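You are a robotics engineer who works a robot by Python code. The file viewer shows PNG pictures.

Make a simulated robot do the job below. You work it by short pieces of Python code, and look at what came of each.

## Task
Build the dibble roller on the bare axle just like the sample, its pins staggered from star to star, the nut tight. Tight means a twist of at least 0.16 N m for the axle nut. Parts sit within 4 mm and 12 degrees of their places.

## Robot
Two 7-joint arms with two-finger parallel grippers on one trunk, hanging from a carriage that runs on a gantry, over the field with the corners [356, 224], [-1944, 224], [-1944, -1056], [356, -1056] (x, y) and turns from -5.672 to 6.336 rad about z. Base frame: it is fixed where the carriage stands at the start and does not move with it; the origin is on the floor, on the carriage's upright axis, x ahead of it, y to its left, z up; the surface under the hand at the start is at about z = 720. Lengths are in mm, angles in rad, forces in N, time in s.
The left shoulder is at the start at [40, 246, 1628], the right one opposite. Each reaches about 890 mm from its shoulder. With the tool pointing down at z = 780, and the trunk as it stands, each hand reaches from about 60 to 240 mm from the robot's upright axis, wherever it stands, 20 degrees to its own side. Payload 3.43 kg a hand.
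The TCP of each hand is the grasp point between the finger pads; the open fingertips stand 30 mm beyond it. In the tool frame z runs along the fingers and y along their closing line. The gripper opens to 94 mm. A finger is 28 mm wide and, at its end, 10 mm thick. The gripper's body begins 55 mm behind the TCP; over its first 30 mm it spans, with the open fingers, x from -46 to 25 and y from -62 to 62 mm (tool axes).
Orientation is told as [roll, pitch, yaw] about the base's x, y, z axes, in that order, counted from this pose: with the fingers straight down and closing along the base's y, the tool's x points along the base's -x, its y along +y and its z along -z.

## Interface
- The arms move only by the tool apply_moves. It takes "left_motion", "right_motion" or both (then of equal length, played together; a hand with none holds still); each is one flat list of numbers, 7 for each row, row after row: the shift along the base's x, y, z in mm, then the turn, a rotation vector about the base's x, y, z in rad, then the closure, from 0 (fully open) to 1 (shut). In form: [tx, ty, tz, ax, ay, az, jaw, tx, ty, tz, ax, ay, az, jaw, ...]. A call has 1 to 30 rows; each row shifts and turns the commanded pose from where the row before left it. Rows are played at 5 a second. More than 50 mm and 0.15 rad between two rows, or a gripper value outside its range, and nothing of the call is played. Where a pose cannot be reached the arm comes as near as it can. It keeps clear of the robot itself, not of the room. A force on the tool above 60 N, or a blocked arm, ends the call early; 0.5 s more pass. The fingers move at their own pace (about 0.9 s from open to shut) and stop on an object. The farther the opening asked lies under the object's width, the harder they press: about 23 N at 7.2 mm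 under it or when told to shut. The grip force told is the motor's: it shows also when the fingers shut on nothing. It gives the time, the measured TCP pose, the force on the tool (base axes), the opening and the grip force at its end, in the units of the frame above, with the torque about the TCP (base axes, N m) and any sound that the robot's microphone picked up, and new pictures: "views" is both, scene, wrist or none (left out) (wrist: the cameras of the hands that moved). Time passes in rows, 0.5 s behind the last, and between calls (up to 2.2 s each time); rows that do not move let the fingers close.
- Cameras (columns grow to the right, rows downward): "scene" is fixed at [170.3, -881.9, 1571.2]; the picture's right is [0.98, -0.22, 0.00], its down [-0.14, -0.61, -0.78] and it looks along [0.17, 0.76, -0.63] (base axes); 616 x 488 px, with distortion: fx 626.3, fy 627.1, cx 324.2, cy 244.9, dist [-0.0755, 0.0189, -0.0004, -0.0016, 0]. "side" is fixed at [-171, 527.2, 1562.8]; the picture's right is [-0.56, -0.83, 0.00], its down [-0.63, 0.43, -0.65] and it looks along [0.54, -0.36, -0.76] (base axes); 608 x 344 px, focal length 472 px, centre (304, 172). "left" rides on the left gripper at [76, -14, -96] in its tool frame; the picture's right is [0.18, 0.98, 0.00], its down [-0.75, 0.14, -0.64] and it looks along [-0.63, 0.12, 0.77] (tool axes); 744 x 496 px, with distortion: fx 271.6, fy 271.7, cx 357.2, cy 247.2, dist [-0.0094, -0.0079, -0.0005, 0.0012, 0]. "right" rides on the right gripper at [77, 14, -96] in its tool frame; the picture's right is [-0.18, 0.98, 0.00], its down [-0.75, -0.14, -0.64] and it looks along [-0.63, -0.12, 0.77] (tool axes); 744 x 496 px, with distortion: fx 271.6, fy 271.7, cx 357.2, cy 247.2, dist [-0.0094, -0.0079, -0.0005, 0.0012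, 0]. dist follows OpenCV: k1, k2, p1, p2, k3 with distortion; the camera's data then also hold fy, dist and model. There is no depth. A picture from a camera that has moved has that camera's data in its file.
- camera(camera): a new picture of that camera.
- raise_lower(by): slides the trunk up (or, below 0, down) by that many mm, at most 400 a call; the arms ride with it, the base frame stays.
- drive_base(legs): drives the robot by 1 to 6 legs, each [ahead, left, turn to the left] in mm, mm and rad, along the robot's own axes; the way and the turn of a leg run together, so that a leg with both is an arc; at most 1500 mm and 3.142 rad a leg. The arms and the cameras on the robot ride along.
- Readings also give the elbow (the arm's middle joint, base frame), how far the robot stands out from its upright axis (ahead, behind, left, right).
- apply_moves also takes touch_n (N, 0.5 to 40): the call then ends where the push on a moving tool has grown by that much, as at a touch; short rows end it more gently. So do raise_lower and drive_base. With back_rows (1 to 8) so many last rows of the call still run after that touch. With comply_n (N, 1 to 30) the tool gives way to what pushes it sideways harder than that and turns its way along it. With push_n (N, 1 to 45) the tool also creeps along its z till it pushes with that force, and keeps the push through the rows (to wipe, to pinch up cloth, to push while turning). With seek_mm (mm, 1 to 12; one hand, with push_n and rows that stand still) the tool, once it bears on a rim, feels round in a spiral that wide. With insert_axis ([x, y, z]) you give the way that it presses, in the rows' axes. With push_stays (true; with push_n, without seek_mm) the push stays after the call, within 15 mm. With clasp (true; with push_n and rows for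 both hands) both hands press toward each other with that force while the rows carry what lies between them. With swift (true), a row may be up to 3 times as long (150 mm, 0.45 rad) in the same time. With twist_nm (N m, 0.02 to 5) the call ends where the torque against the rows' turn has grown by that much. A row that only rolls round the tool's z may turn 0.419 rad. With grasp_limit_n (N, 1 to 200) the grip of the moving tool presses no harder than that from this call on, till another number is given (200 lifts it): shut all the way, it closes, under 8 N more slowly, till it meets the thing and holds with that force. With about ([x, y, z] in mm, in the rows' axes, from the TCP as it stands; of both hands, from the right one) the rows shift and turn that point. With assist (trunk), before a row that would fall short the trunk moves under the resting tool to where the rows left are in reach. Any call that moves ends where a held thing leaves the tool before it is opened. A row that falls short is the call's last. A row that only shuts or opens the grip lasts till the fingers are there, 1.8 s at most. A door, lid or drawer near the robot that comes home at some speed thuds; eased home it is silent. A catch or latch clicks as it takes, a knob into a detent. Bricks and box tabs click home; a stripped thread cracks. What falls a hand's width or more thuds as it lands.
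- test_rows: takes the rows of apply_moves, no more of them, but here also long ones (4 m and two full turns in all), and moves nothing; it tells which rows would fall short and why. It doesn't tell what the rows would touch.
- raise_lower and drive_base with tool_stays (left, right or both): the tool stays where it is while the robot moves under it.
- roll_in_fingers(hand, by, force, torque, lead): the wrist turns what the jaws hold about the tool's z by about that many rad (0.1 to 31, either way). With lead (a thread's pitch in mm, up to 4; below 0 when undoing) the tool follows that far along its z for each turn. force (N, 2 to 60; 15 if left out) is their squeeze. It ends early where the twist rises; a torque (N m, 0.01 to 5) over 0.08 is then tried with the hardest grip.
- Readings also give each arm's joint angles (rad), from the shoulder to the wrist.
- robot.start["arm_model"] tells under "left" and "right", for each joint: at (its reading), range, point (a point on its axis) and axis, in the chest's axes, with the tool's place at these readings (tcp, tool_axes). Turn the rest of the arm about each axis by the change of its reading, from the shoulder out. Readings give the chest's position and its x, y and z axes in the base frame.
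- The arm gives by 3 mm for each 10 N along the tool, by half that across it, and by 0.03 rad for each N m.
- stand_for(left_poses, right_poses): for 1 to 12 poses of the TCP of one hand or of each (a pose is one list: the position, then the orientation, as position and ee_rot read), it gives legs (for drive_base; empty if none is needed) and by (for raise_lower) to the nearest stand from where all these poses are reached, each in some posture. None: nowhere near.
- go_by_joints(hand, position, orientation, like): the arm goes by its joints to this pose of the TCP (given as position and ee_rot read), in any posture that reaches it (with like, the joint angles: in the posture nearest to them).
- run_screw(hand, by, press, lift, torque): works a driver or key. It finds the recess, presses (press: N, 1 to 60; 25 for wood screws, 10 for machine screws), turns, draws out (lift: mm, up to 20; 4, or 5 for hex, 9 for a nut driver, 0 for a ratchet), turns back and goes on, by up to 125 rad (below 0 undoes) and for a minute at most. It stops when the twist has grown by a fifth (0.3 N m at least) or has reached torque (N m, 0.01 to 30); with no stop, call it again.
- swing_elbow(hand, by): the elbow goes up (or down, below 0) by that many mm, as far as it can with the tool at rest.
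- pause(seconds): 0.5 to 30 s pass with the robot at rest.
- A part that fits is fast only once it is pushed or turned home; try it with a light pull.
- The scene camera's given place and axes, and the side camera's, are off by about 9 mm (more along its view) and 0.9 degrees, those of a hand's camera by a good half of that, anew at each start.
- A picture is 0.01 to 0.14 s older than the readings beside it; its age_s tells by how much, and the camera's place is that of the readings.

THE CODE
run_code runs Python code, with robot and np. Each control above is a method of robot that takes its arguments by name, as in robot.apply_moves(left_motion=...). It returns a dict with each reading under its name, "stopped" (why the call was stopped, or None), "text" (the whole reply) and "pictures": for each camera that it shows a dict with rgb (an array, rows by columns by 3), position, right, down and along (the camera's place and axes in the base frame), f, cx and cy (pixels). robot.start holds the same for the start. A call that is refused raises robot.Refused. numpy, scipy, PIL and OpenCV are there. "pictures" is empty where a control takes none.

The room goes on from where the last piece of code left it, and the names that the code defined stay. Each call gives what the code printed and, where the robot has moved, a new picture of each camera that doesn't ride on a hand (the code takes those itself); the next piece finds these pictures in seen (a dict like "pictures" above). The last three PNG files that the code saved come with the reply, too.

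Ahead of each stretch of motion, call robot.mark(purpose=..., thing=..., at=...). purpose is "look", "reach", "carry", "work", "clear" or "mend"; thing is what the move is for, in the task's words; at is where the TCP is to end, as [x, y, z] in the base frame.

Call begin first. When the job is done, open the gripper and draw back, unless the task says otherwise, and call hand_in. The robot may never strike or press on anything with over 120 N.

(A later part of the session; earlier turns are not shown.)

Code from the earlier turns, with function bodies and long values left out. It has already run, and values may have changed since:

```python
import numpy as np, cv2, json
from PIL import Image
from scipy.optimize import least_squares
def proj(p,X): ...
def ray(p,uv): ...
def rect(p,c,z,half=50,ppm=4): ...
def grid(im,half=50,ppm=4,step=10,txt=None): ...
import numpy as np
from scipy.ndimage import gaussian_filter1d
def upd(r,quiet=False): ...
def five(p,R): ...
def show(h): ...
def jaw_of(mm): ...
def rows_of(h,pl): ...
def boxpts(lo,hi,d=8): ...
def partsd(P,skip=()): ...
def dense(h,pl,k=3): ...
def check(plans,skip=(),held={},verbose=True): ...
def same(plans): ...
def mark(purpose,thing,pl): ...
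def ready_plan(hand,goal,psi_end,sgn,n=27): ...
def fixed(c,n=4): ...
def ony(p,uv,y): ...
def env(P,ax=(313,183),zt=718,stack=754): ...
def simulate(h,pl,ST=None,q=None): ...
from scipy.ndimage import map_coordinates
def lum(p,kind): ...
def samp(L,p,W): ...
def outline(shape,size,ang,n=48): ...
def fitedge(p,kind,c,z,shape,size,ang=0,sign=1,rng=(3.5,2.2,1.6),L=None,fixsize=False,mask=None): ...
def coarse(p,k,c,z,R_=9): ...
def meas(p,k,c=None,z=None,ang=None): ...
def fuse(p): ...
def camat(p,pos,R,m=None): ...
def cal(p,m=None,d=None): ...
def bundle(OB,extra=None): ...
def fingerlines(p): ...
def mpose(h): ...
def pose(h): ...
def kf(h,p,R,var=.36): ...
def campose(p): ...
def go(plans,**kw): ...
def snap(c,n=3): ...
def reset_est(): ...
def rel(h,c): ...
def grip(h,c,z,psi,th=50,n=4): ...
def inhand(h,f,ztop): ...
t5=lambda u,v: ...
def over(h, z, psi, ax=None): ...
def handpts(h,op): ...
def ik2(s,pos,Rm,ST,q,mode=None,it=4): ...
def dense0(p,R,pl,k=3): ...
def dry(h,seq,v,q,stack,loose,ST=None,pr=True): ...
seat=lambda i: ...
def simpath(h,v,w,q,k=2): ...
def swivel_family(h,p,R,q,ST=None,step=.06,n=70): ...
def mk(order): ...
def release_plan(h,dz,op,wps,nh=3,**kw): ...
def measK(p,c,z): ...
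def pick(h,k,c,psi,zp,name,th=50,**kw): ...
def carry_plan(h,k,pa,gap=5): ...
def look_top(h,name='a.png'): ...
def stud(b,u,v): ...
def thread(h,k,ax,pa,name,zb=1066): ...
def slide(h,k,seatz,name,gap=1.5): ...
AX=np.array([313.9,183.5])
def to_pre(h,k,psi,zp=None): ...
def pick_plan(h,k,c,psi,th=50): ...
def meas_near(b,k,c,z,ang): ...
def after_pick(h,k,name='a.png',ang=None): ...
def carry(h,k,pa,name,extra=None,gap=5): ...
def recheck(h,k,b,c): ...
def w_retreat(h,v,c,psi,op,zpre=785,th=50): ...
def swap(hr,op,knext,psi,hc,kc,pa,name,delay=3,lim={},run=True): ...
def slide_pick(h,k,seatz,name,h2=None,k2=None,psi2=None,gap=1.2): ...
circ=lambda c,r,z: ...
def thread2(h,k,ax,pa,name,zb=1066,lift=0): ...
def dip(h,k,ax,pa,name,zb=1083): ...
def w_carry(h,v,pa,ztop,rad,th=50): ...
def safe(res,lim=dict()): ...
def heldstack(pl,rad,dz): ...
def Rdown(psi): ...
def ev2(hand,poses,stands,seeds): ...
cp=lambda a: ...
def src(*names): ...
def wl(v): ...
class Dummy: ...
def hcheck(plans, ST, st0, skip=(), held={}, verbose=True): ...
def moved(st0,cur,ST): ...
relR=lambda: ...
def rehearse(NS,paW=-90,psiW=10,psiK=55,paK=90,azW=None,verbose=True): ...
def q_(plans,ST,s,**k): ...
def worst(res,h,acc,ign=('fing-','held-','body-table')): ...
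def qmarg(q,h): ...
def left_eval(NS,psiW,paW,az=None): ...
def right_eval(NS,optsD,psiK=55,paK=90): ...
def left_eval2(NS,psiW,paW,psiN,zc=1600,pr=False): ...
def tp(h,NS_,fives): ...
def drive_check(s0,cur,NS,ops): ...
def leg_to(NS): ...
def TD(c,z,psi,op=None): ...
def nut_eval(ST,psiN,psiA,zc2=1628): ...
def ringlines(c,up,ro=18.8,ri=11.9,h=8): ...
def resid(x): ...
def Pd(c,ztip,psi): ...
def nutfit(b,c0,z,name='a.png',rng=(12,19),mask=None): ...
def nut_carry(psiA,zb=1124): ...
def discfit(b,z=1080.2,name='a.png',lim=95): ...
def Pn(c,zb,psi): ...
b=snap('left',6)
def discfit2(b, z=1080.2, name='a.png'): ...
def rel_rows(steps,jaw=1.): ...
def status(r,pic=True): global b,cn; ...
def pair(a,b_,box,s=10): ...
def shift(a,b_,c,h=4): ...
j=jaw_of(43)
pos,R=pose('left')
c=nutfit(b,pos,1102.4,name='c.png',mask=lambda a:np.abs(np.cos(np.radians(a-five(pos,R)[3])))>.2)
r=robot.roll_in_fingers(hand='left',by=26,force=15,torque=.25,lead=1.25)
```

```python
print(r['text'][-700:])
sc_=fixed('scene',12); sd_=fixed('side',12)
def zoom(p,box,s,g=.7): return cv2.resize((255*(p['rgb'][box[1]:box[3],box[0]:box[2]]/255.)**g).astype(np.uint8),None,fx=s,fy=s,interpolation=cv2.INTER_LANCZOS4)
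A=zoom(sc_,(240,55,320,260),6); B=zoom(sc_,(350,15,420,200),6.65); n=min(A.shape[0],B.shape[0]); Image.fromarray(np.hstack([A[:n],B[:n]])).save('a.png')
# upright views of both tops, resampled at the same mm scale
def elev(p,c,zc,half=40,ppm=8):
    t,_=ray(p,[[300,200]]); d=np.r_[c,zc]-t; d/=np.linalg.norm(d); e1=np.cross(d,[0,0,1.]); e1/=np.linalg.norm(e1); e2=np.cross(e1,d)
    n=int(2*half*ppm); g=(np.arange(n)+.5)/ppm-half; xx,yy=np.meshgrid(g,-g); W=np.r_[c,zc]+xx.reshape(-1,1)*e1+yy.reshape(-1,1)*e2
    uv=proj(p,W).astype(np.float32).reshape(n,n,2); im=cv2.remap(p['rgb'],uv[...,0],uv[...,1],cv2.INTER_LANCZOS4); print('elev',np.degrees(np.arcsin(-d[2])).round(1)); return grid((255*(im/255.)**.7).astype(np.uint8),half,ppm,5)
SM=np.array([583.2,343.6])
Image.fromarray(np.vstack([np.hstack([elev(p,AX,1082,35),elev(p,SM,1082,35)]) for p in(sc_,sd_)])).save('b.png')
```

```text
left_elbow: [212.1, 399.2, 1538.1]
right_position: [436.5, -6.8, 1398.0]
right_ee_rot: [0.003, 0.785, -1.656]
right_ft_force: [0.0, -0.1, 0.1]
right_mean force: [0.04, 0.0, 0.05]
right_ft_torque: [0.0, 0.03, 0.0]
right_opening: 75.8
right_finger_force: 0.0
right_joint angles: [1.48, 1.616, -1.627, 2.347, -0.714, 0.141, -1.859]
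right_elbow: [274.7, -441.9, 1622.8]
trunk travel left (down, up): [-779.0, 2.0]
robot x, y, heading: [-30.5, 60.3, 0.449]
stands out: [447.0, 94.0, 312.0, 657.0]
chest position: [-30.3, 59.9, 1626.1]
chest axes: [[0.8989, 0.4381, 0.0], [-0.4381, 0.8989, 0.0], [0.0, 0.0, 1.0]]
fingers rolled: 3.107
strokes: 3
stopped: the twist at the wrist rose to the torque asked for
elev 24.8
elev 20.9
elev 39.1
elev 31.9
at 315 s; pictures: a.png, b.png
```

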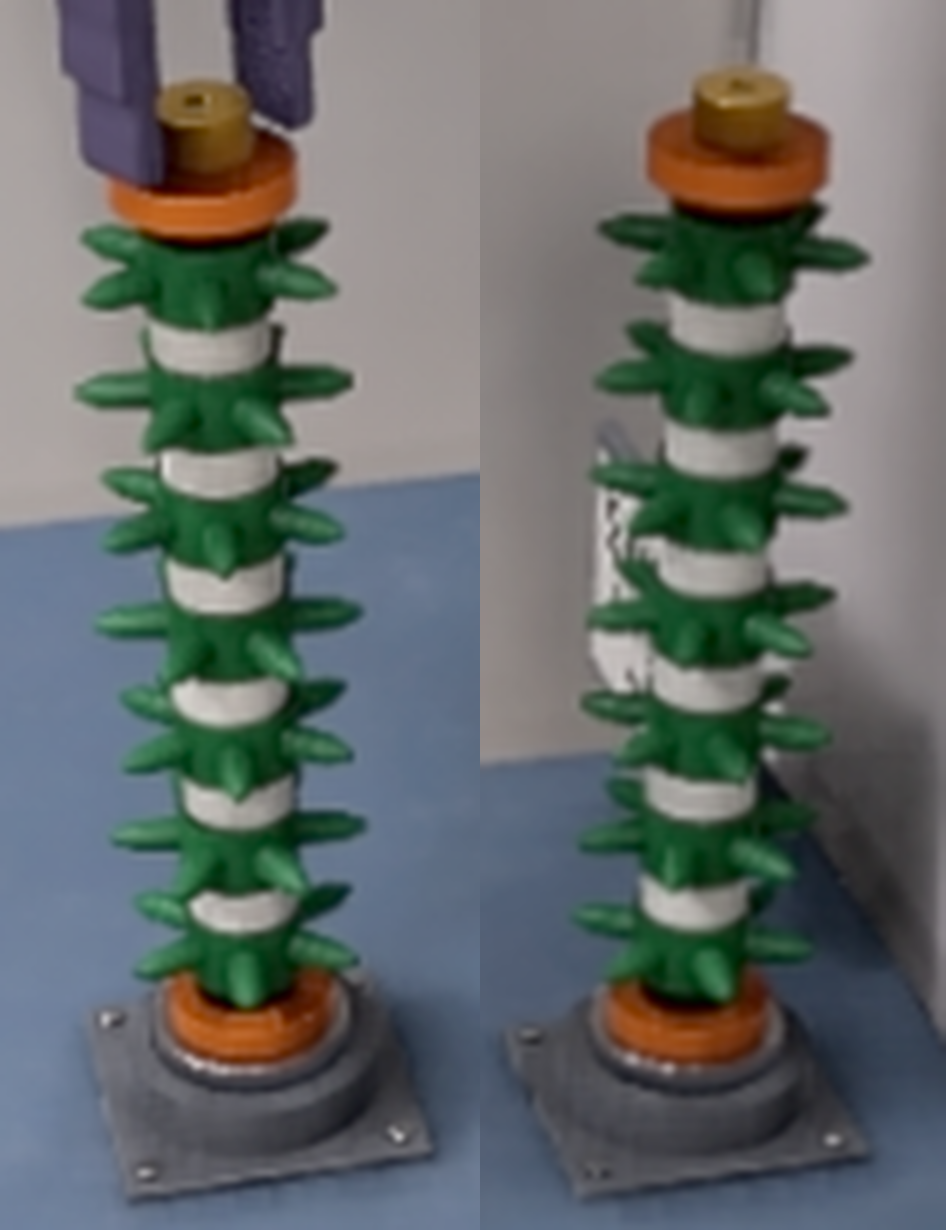

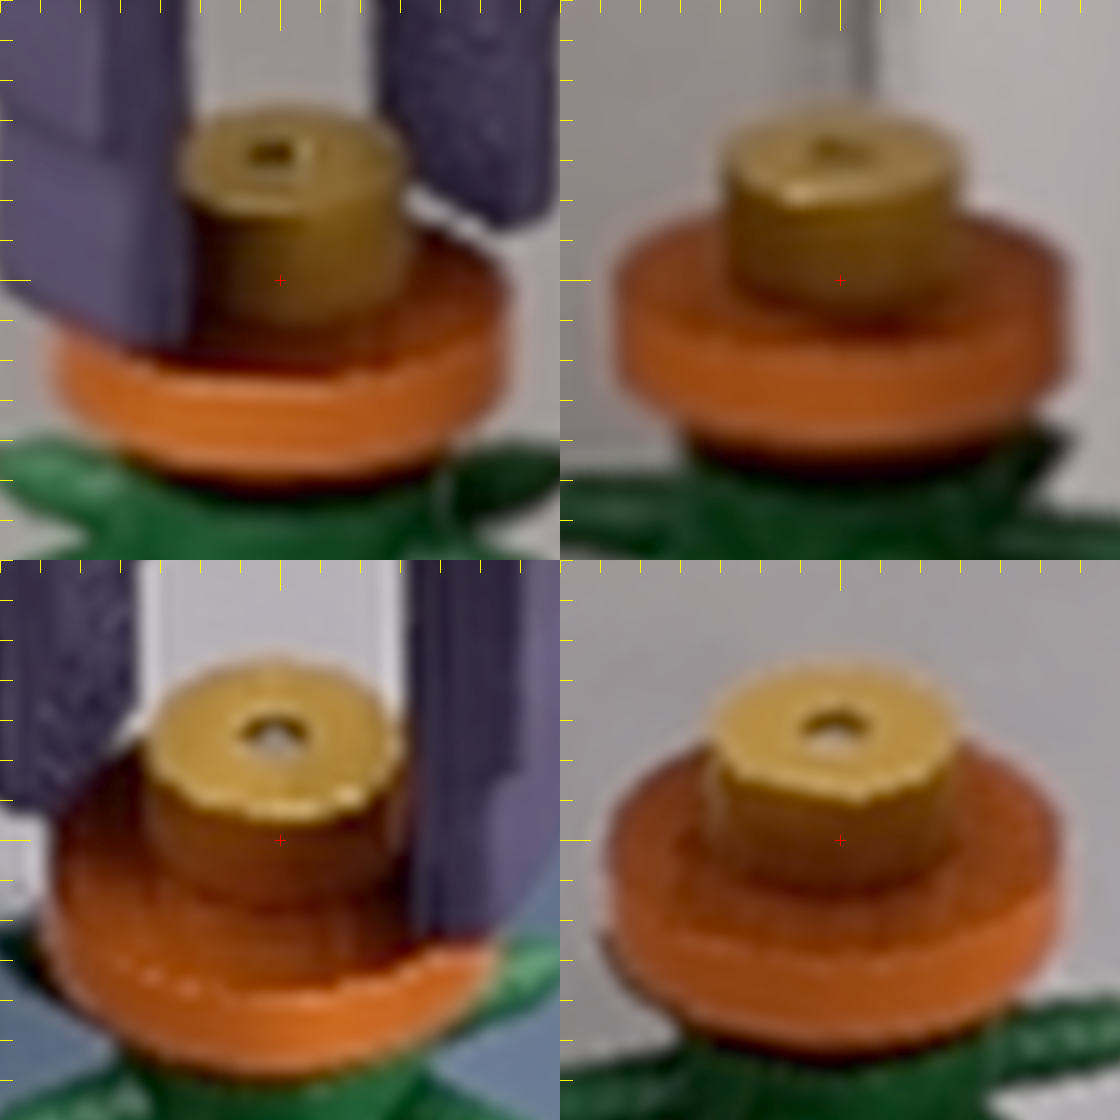

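```python
def green(p):
    im=p['rgb'].astype(np.float32); return np.clip((im[...,1]-np.maximum(im[...,0],im[...,2]))/(im.sum(2)/3+12)/.35,0,1)
def starfit(c,z0,a0,ps):
    G=[cv2.resize(green(p),None,fx=4,fy=4,interpolation=cv2.INTER_CUBIC) for p in ps]
    rr=np.linspace(29,42,8)
    def score(a,z):
        s=0
        for p,g in zip(ps,G):
            t=np.radians(a+60*np.arange(6)); W=np.array([[c[0]+r_*np.cos(x),c[1]+r_*np.sin(x),z] for x in t for r_ in rr])
            uv=(proj(p,W)+.5)*4-.5; s+=map_coordinates(gaussian(g),[uv[:,1],uv[:,0]],order=1).mean()
        return s
    cache={}
    def gaussian(g):
        if id(g) not in cache: cache[id(g)]=cv2.GaussianBlur(g,(0,0),4)
        return cache[id(g)]
    A_=np.arange(a0-16,a0+10,.5); Z=np.arange(z0-6,z0+6.1,.4); S_=np.array([[score(a,z) for z in Z] for a in A_]); i,j=np.unravel_index(S_.argmax(),S_.shape)
    return round(A_[i]-a0,1),round(Z[j],1),round(S_.max(),2)
for i in range(7):
    z0=776.8+43*i+13; a0=90 if i%2==0 else 0
    print(i+1,'mine',starfit(np.array([313.9,183.2]),z0,a0,[sc_,sd_]),'sample',starfit(SM,z0,a0,[sc_,sd_]))
b=snap('left',6); Image.fromarray(grid((255*(rect(b,[313.6,184.5],1047,half=55,ppm=8)/255.)**.7).astype(np.uint8),55,8,10)).save('a.png')
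```

```text
1 mine (np.float64(-7.0), np.float64(791.4), np.float32(1.63)) sample (np.float64(-0.5), np.float64(792.6), np.float32(1.62))
2 mine (np.float64(-7.5), np.float64(834.4), np.float32(1.57)) sample (np.float64(0.0), np.float64(835.2), np.float32(1.64))
3 mine (np.float64(-7.0), np.float64(876.6), np.float32(1.58)) sample (np.float64(-1.0), np.float64(877.8), np.float32(1.59))
4 mine (np.float64(-8.0), np.float64(918.8), np.float32(1.51)) sample (np.float64(0.0), np.float64(920.4), np.float32(1.62))
5 mine (np.float64(-8.0), np.float64(961.4), np.float32(1.64)) sample (np.float64(0.0), np.float64(962.6), np.float32(1.56))
6 mine (np.float64(-7.5), np.float64(1004.0), np.float32(1.56)) sample (np.float64(0.0), np.float64(1005.6), np.float32(1.61))
7 mine (np.float64(-8.5), np.float64(1046.2), np.float32(1.32)) sample (np.float64(-0.5), np.float64(1047.4), np.float32(1.25))
at 315 s; pictures: a.png
```

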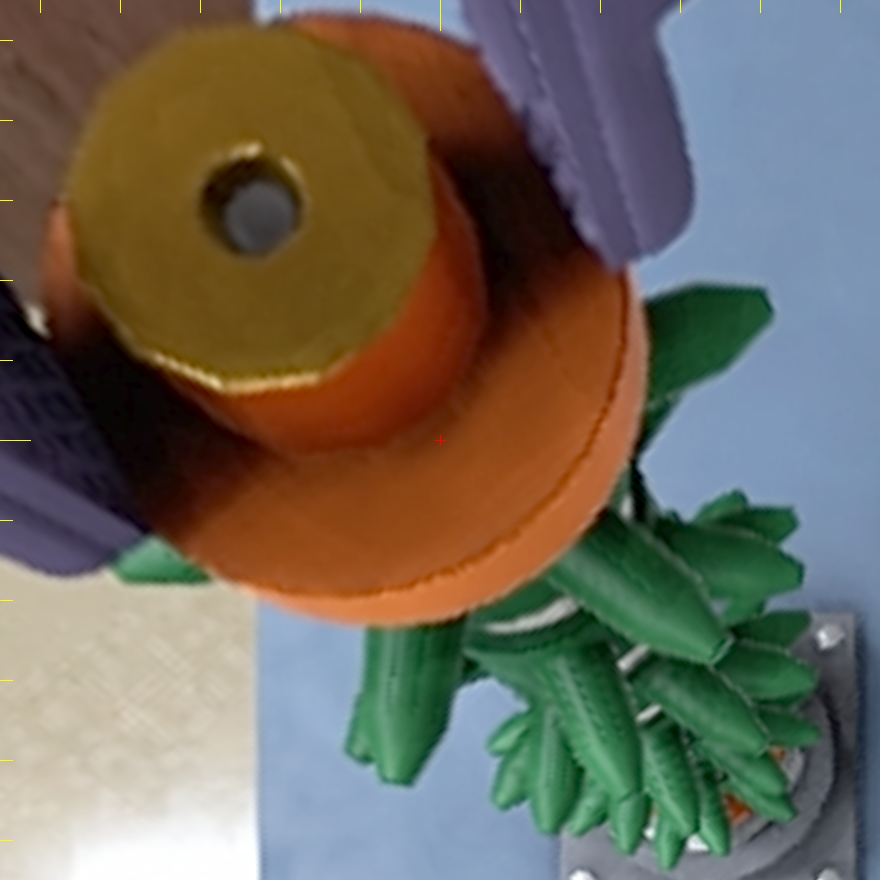

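```python
def nutfit2(b,z=1098.3,name='a.png'):
    pos,R=pose('left'); im=rect(b,pos,z,half=25,ppm=16); f=im.astype(np.float32)
    Lm=(f[...,1]-f[...,2])/(f[...,0]+10)   # brass top against orange and background
    ang=np.radians(np.arange(0,360,2.)); rr=np.linspace(12,19,113)
    P=np.array([map_coordinates(Lm,[(25-rr*np.sin(t))*16-.5,(25+rr*np.cos(t))*16-.5],order=1) for t in ang])
    re=rr[(-gaussian_filter1d(P,3,axis=1,order=1)).argmax(1)]; E=np.c_[re*np.cos(ang),re*np.sin(ang)]
    def resid(x):
        d=E-x[:2]; t=np.arctan2(d[:,1],d[:,0]); r=np.hypot(*d.T); ph=(t-x[3]+np.pi/12)%(np.pi/6)-np.pi/12
        return r*np.cos(ph)-x[2]
    s=min((least_squares(resid,[0,0,15.6,np.radians(a0)],loss='cauchy',f_scale=.12) for a0 in range(0,30,5)),key=lambda s:s.cost)
    out=grid(im,25,16,5); tv=s.x[3]+np.pi/12+np.arange(13)*np.pi/6; V=s.x[:2]+s.x[2]/np.cos(np.pi/12)*np.c_[np.cos(tv),np.sin(tv)]
    for e in V: cv2.circle(out,(int((25+e[0])*16),int((25-e[1])*16)),3,(255,0,0),-1)
    Image.fromarray(out).save(name); psi=five(pos,R)[3]; fa=np.degrees(s.x[3])%30
    print('nut-TCP',s.x[:2].round(2),'half',s.x[2].round(2),'flats',round(fa,1),'hand',round(psi,1),'mismatch',round((fa-psi+15)%30-15,1),'med',np.median(np.abs(s.fun)).round(2)); return s.x[:2],(fa-psi+15)%30-15
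dN,mis=nutfit2(b)
```

```text
nut-TCP [-1.14  1.46] half 15.63 flats 5.9 hand -60.2 mismatch 6.1 med 0.25
at 315 s; pictures: a.png
```

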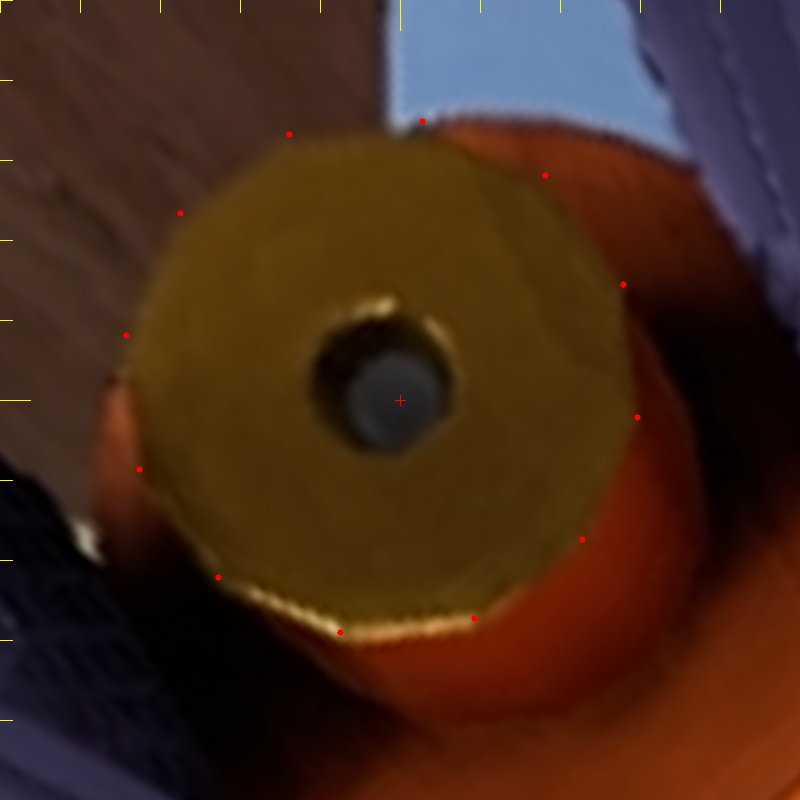

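```python
robot.mark(purpose='work',thing='axle nut',at=[313.7,185.,1116.])
r=robot.apply_moves(left_motion=rel_rows([(-.6,.7,0,0,0,.09)],jaw_of(38))+rel_rows([(0,0,0)])); upd(r); show('left')
r=robot.apply_moves(left_motion=rel_rows([(0,0,0,0,0,-.018)]*12),twist_nm=.2); status(r); print(r['left_ft_torque'])
dN,mis=nutfit2(b,name='c.png')
sc_=fixed('scene',8); sd_=fixed('side',8)
for i in(0,3,5): print(i+1,starfit(np.array([313.9,183.2]),776.8+43*i+13,90 if i%2==0 else 0,[sc_,sd_]))
```

```text
t 316.1 stopped: None ["left joints allow a turn about the tool's z of: [1.745, -4.712]"]
left tip [ 307.3  196.8 1086.1  -60.2    0.2] F [1.3, 0.6, 0.3] T [-0.03, -0.02, 0.02] open 30.3 23.2 q [ 1.36 -0.06 -2.14  1.48 -1.   -0.17 -1.44] chest z 1626.1
t 319.0 stopped: stopped in row 11 (left hand): the torque grew by the amount asked; the commanded pose is now the measured one ["left joints allow a turn about the tool's z of: [1.745, -4.887]", 'stopped in row 11 (left hand): the torque grew by the amount asked; the commanded pose is now the measured one']
left tip [ 306.9  196.4 1085.6  -63.9    0.3] F [0.0, -1.4, -0.5] T [0.01, 0.01, -0.16] open 29.3 23.1 q [ 1.38 -0.07 -2.16  1.49 -0.97 -0.15 -1.57] chest z 1626.1
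nut top [ 313.07  183.43 1098.  ] bottom 1082.4
disc bottom rim [312.68 184.15] rms 0.1
offset [-0.99  0.27]
["left joints allow a turn about the tool's z of: [1.745, -4.887]", 'stopped in row 11 (left hand): the torque grew by the amount asked; the commanded pose is now the measured one']
[0.01, 0.01, -0.16]
nut-TCP [-1.49  0.76] half 15.37 flats 0.5 hand -63.9 mismatch 4.4 med 0.31
1 (np.float64(-10.0), np.float64(791.4), np.float32(1.55))
4 (np.float64(-11.5), np.float64(918.4), np.float32(1.5))
6 (np.float64(-11.0), np.float64(1003.6), np.float32(1.57))
at 319 s; pictures: scene, side, b.png, a.png, c.png
```

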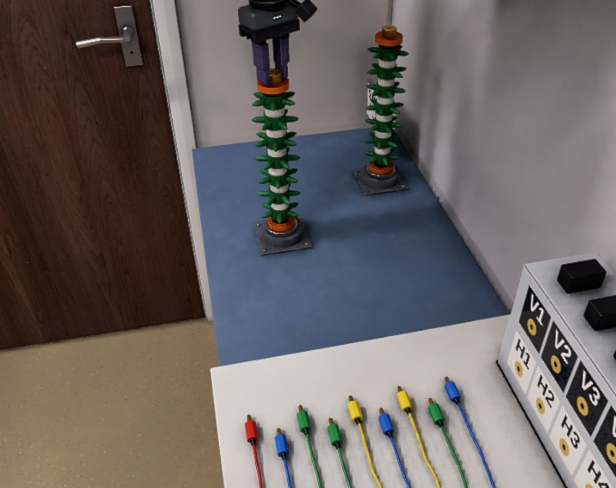

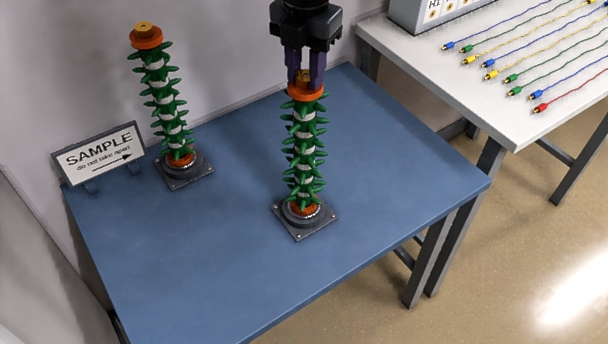

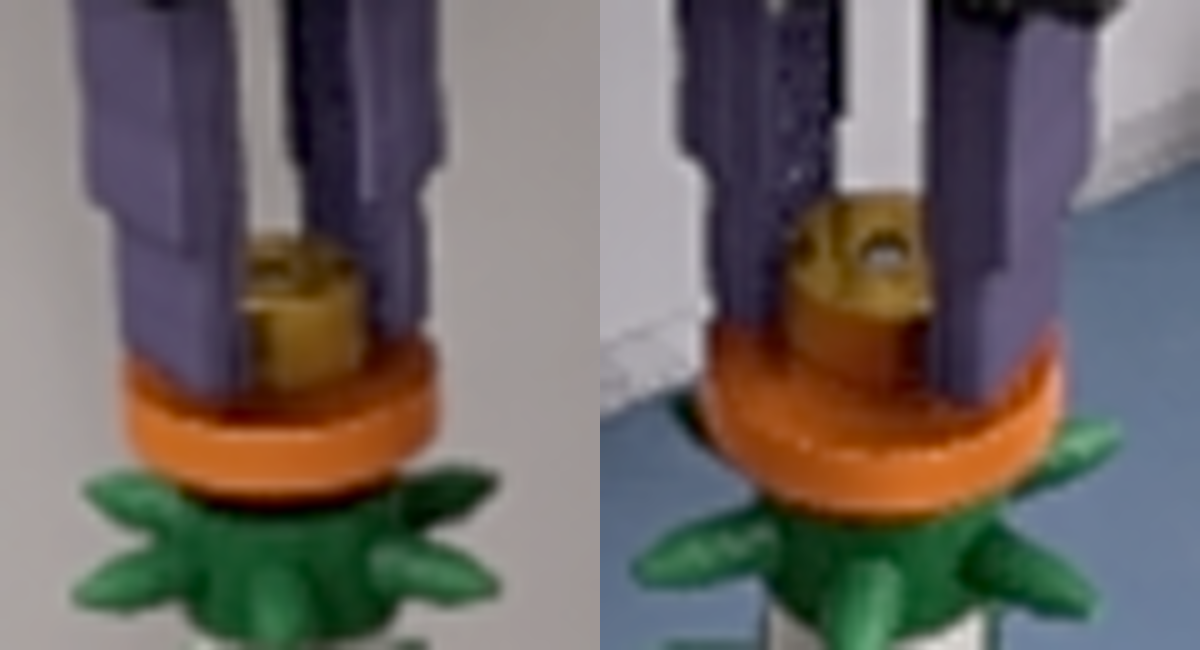

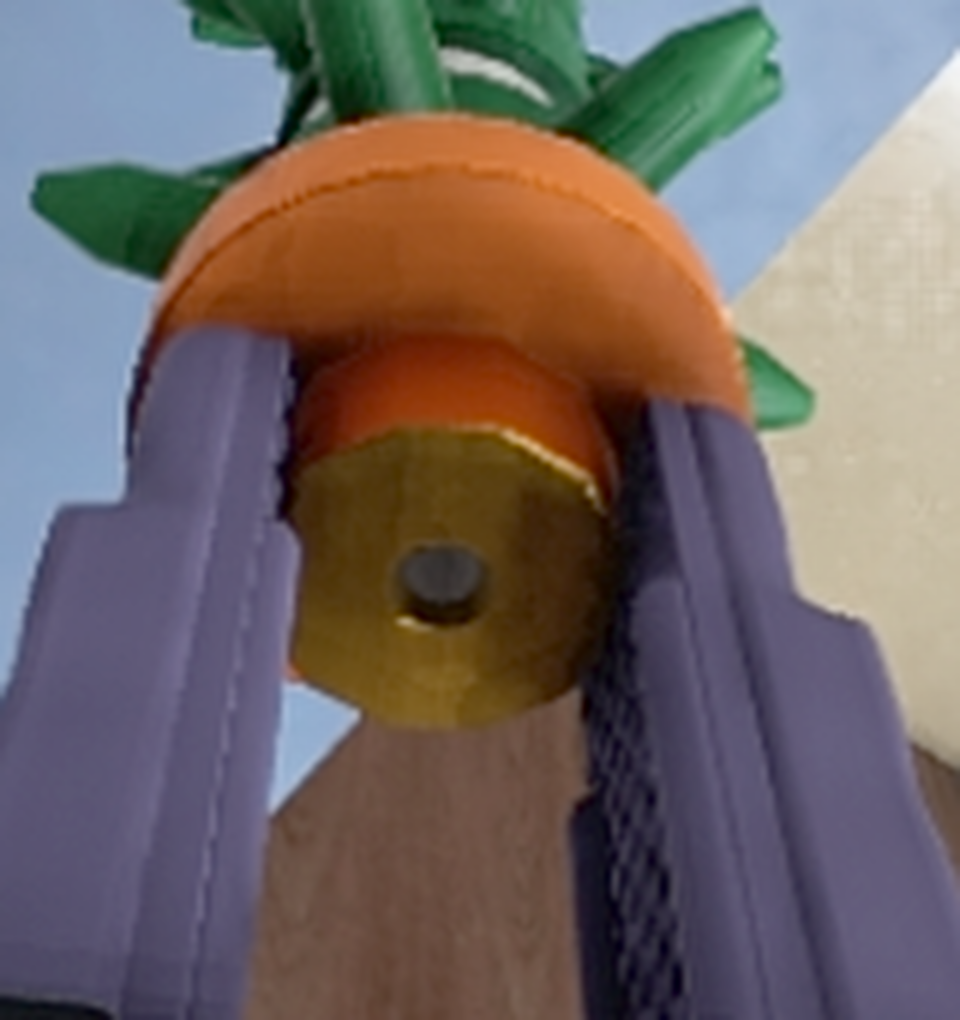

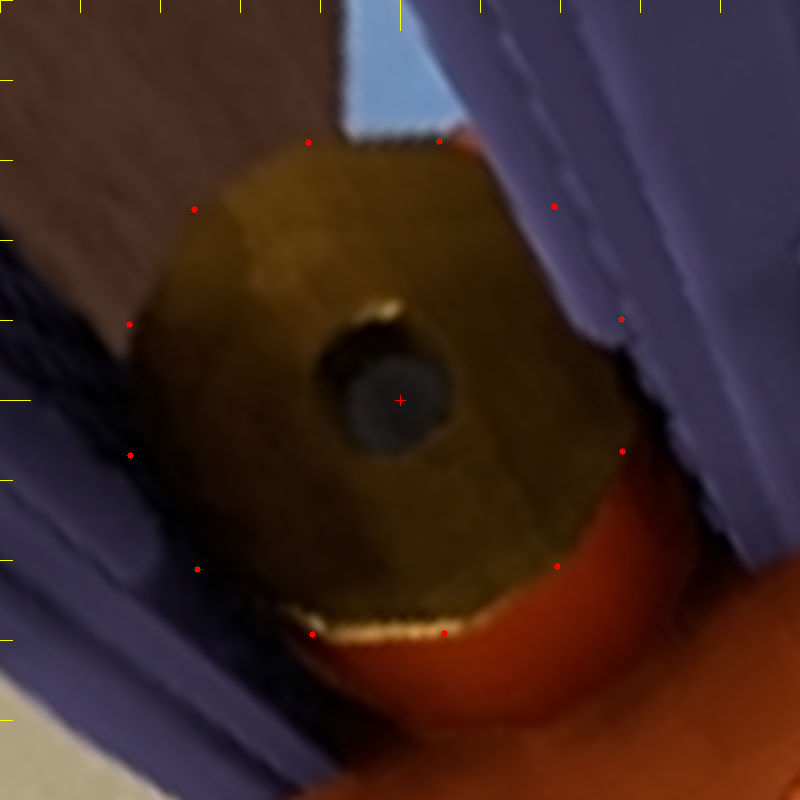

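```python
robot.mark(purpose='work',thing='axle nut',at=[313.,184.,1114.])
r=robot.apply_moves(left_motion=rel_rows([(0,0,-.8,0,0,-.014),(0,0,-.8),(0,0,0),(0,0,0)]+[(0,0,0,0,0,-.012)]*5),push_n=12,twist_nm=.52); status(r); print(r['left_ft_torque'],r['left_ft_force'],r['left_ee_rot'])
dN,mis=nutfit2(b,name='c.png')
sc_=fixed('scene',8); sd_=fixed('side',8)
for i in(0,3,5): print(i+1,starfit(np.array([313.9,183.2]),776.8+43*i+13,85 if i%2==0 else -5,[sc_,sd_]),'(add -5)')
```

```text
t 321.6 stopped: None ["left joints allow a turn about the tool's z of: [1.571, -5.061]"]
left tip [ 308.6  196.5 1085.   -67.3    0.3] F [-1.6, 0.6, 12.9] T [0.03, 0.05, 0.3] open 29.3 23.2 q [ 1.38 -0.07 -2.17  1.48 -0.96 -0.13 -1.62] chest z 1626.2
nut top [ 313.46  183.18 1096.94] bottom 1081.34
disc bottom rim [313.27 183.88] rms 0.08
offset [-0.79  0.26]
["left joints allow a turn about the tool's z of: [1.571, -5.061]"]
[0.03, 0.05, 0.3] [-1.6, 0.6, 12.9] [0.004, 0.006, 1.967]
nut-TCP [-1.07  0.46] half 15.17 flats 3.5 hand -67.2 mismatch 10.7 med 0.33
1 (np.float64(-5.5), np.float64(791.8), np.float32(1.55)) (add -5)
4 (np.float64(-7.0), np.float64(918.8), np.float32(1.49)) (add -5)
6 (np.float64(-6.5), np.float64(1003.6), np.float32(1.57)) (add -5)
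at 322 s; pictures: scene, side, b.png, a.png, c.png
```

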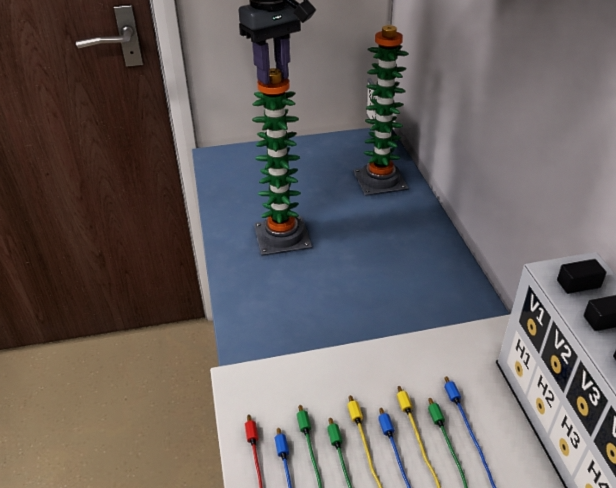

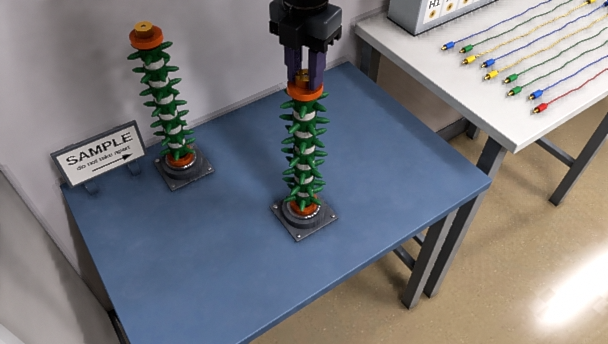

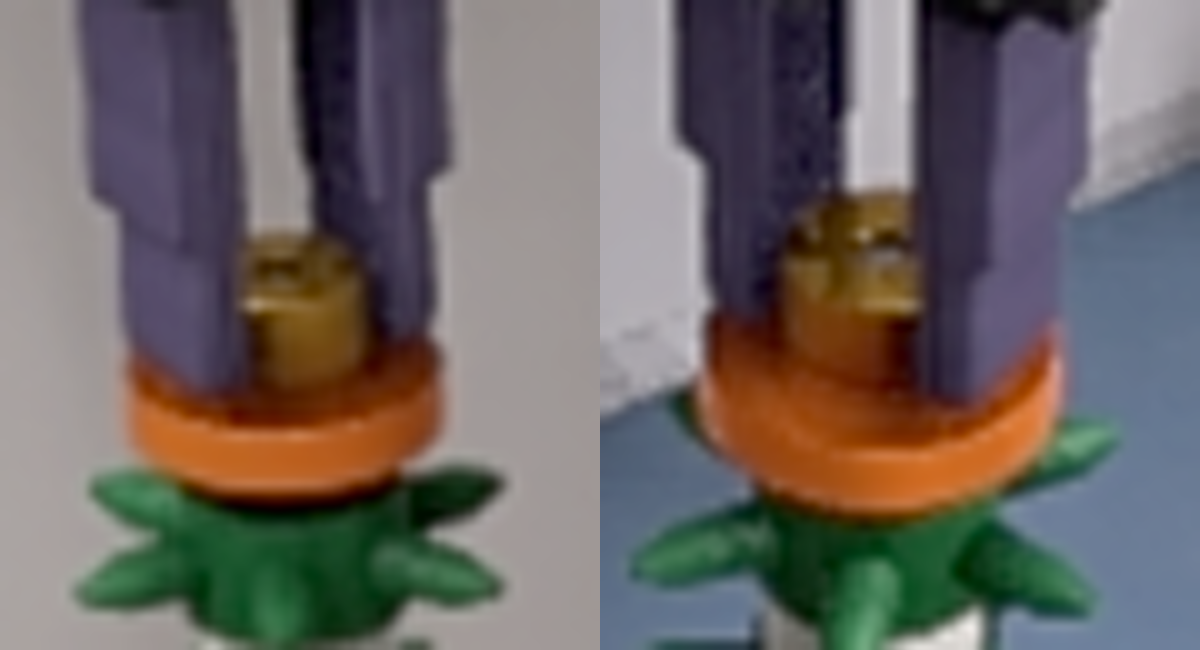

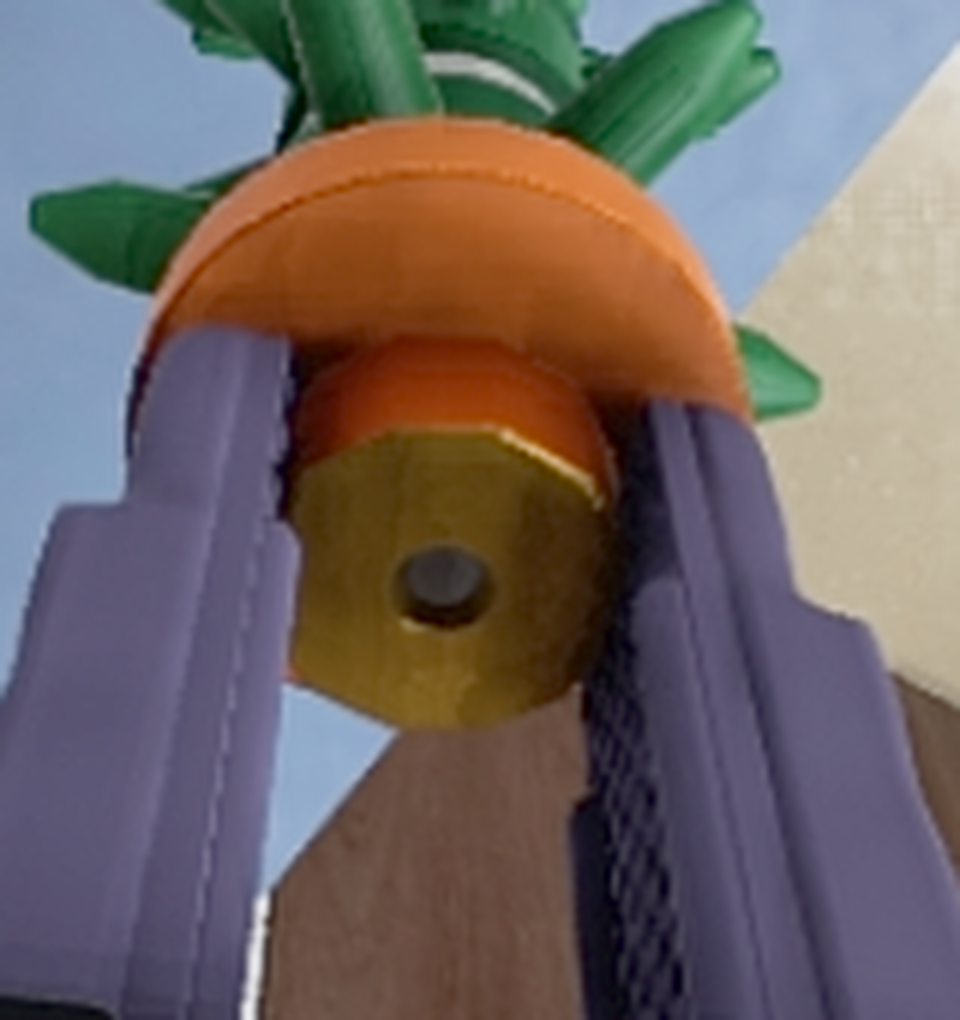

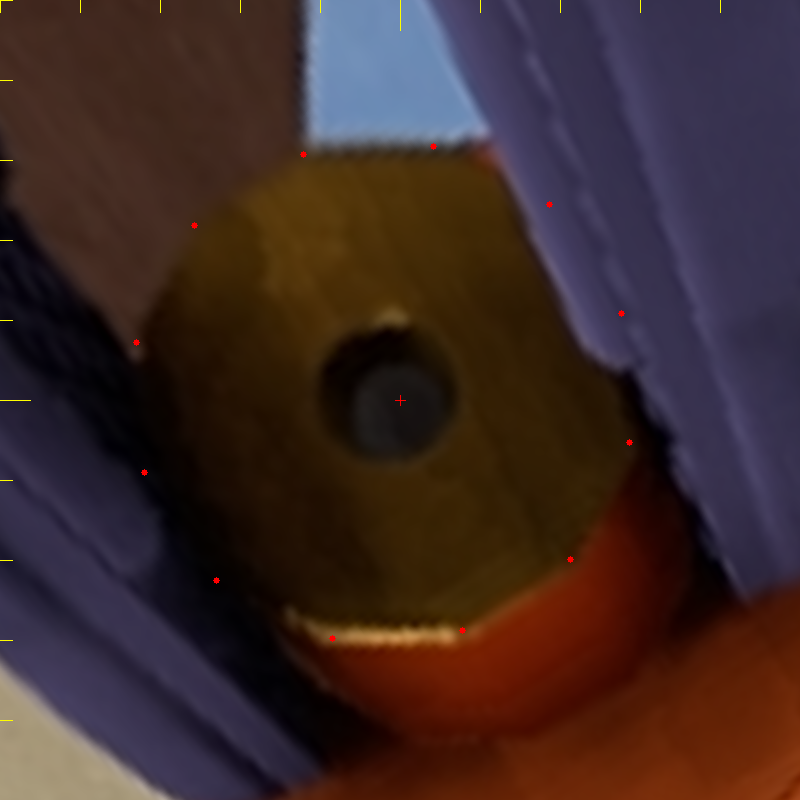

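```python
robot.mark(purpose='mend',thing='dibble roller',at=[313.5,183.8,1101.])
j=jaw_of(72)
r=robot.apply_moves(left_motion=rel_rows([(0,0,2),(0,0,1.5),(0,0,0),(0,.3,-2),(0,0,-6),(0,0,-4.5),(0,0,-2)],j),touch_n=30) if False else robot.apply_moves(left_motion=rel_rows([(0,0,2),(0,0,1.5),(0,0,0),(0,0,0),(0,.3,-4),(0,0,-6),(0,0,-4.5)],j))
status(r); print(r['left_position'])
sc_=fixed('scene',8); sd_=fixed('side',8)
for i in(0,3,5): print(i+1,starfit(np.array([313.9,183.2]),776.8+43*i+13,85 if i%2==0 else -5,[sc_,sd_]),'(add -5)')
dN,mis=nutfit2(b,name='c.png')
```

```text
t 323.4 stopped: None ["left joints allow a turn about the tool's z of: [1.571, -5.061]"]
left tip [ 306.6  197.2 1069.6  -67.8    0.4] F [0.3, 0.8, 0.3] T [-0.01, 0.0, 0.0] open 72.3 0.1 q [ 1.35 -0.08 -2.2   1.44 -0.94 -0.14 -1.66] chest z 1626.1
nut top [ 312.08  184.   1081.79] bottom 1066.19
disc bottom rim [312.14 184.33] rms 0.09
offset [-0.54 -0.12]
["left joints allow a turn about the tool's z of: [1.571, -5.061]"]
[311.9, 184.5, 1099.7]
1 (np.float64(-5.5), np.float64(791.8), np.float32(1.56)) (add -5)
4 (np.float64(-7.0), np.float64(918.4), np.float32(1.49)) (add -5)
6 (np.float64(-6.5), np.float64(1003.6), np.float32(1.57)) (add -5)
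nut-TCP [-0.44  0.81] half 15.27 flats 0.1 hand -67.8 mismatch 7.9 med 0.23
at 323 s; pictures: scene, side, b.png, a.png, c.png
```

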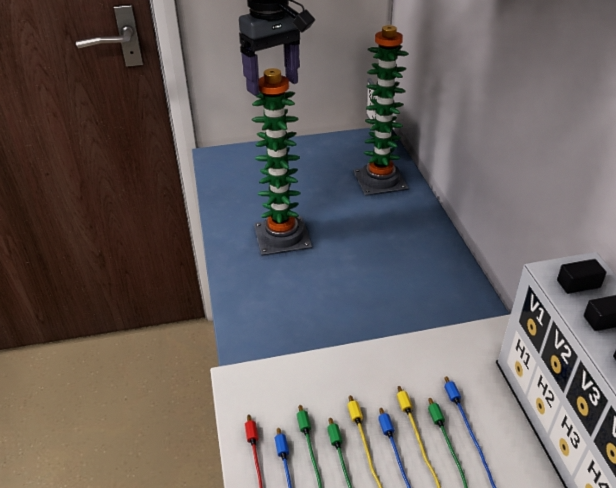

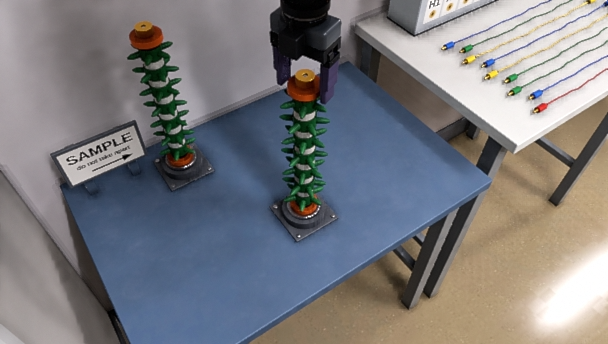

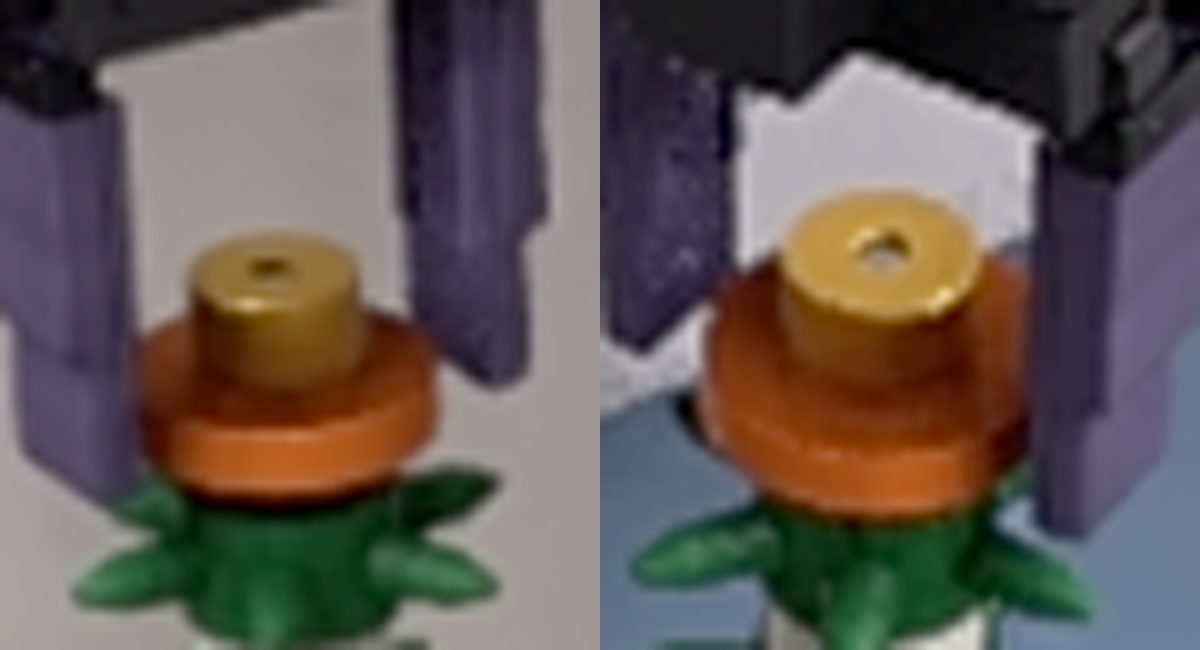

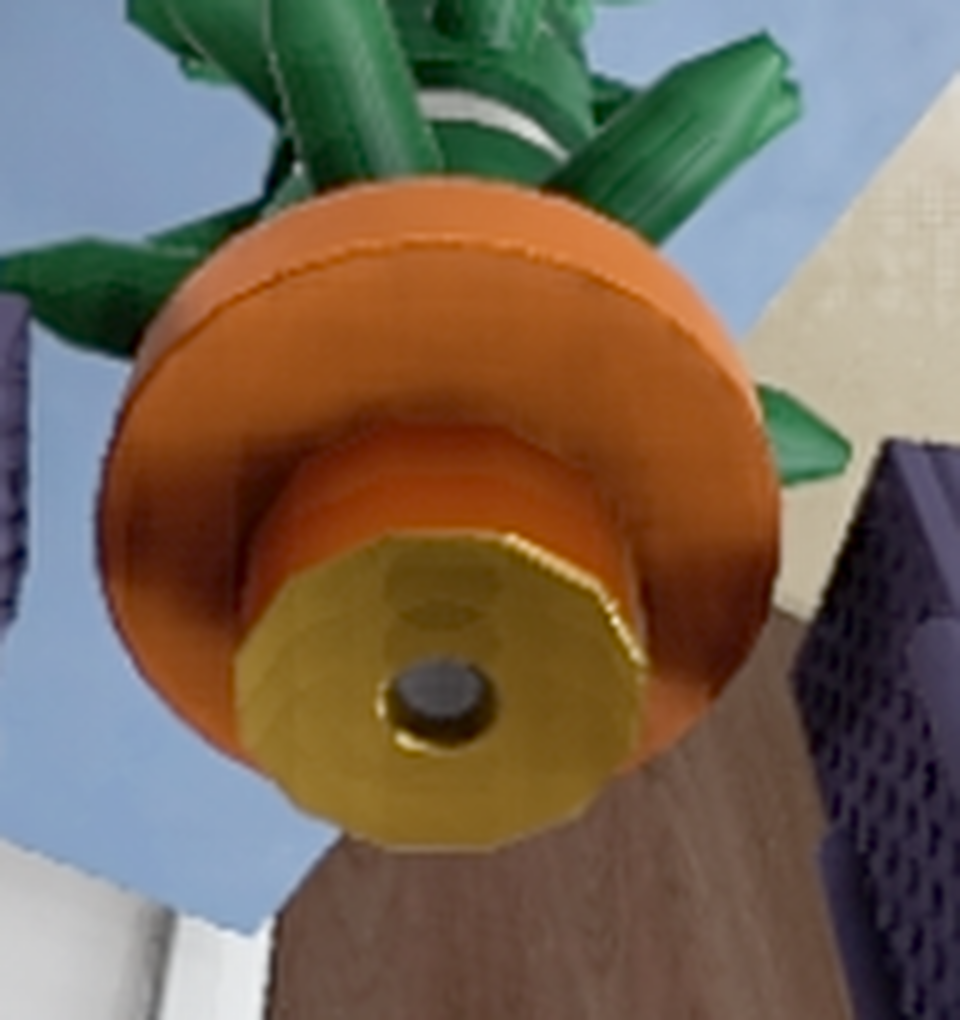

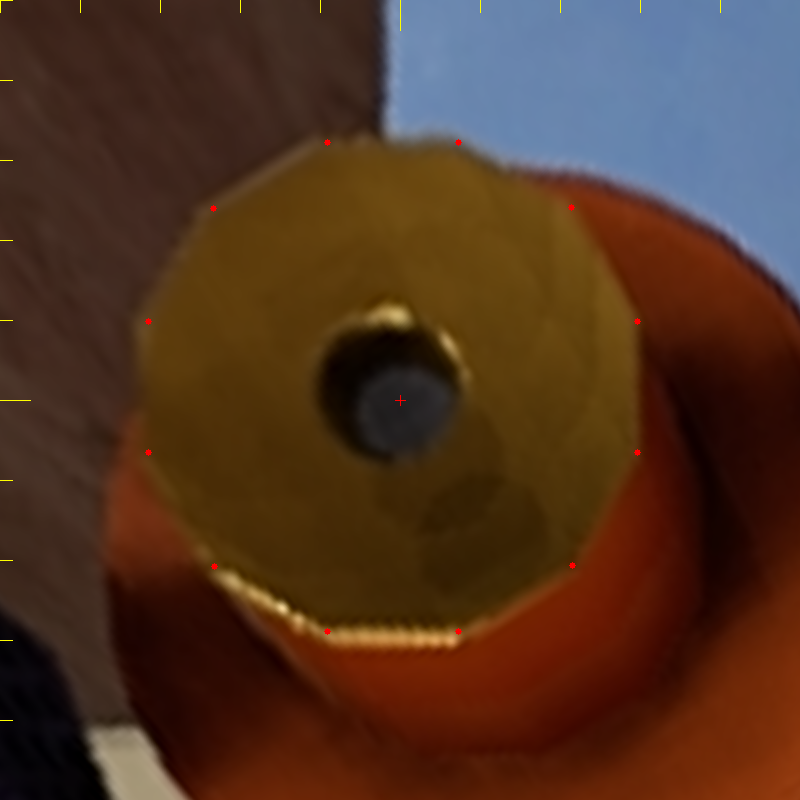

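```python
robot.mark(purpose='mend',thing='dibble roller',at=[312.3,184.3,1100.])
r=robot.apply_moves(left_motion=rel_rows([(.2,0,0),(0,0,0),(0,0,0)]+[(0,0,0,0,0,.045)]*6),twist_nm=.5)
status(r)
sc_=fixed('scene',8); sd_=fixed('side',8)
for i in(0,1,2,3,4,5,6): print(i+1,starfit(np.array([313.5,183.5]),776.8+43*i+13,90 if i%2==0 else 0,[sc_,sd_]))
dN,mis=nutfit2(b,name='c.png')
```

```text
t 326.3 stopped: None ["left joints allow a turn about the tool's z of: [1.92, -4.887]"]
left tip [ 304.   196.1 1070.8  -53.     0.3] F [0.3, 1.0, 0.6] T [0.01, -0.02, -0.29] open 56.2 22.9 q [ 1.32 -0.06 -2.14  1.44 -0.99 -0.18 -1.44] chest z 1626.1
nut top [ 312.6   185.54 1082.82] bottom 1067.22
disc bottom rim [311.8  185.85] rms 0.08
offset [-1.4  -0.14]
["left joints allow a turn about the tool's z of: [1.92, -4.887]"]
1 (np.float64(-3.5), np.float64(791.4), np.float32(1.6))
2 (np.float64(-3.5), np.float64(834.4), np.float32(1.62))
3 (np.float64(-3.5), np.float64(876.6), np.float32(1.6))
4 (np.float64(-4.0), np.float64(919.2), np.float32(1.55))
5 (np.float64(-4.0), np.float64(961.4), np.float32(1.59))
6 (np.float64(-3.0), np.float64(1004.0), np.float32(1.61))
7 (np.float64(-4.0), np.float64(1046.2), np.float32(1.22))
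nut-TCP [-0.84  0.39] half 15.39 flats 9.2 hand -52.9 mismatch 2.1 med 0.23
at 326 s; pictures: scene, side, b.png, a.png, c.png
```

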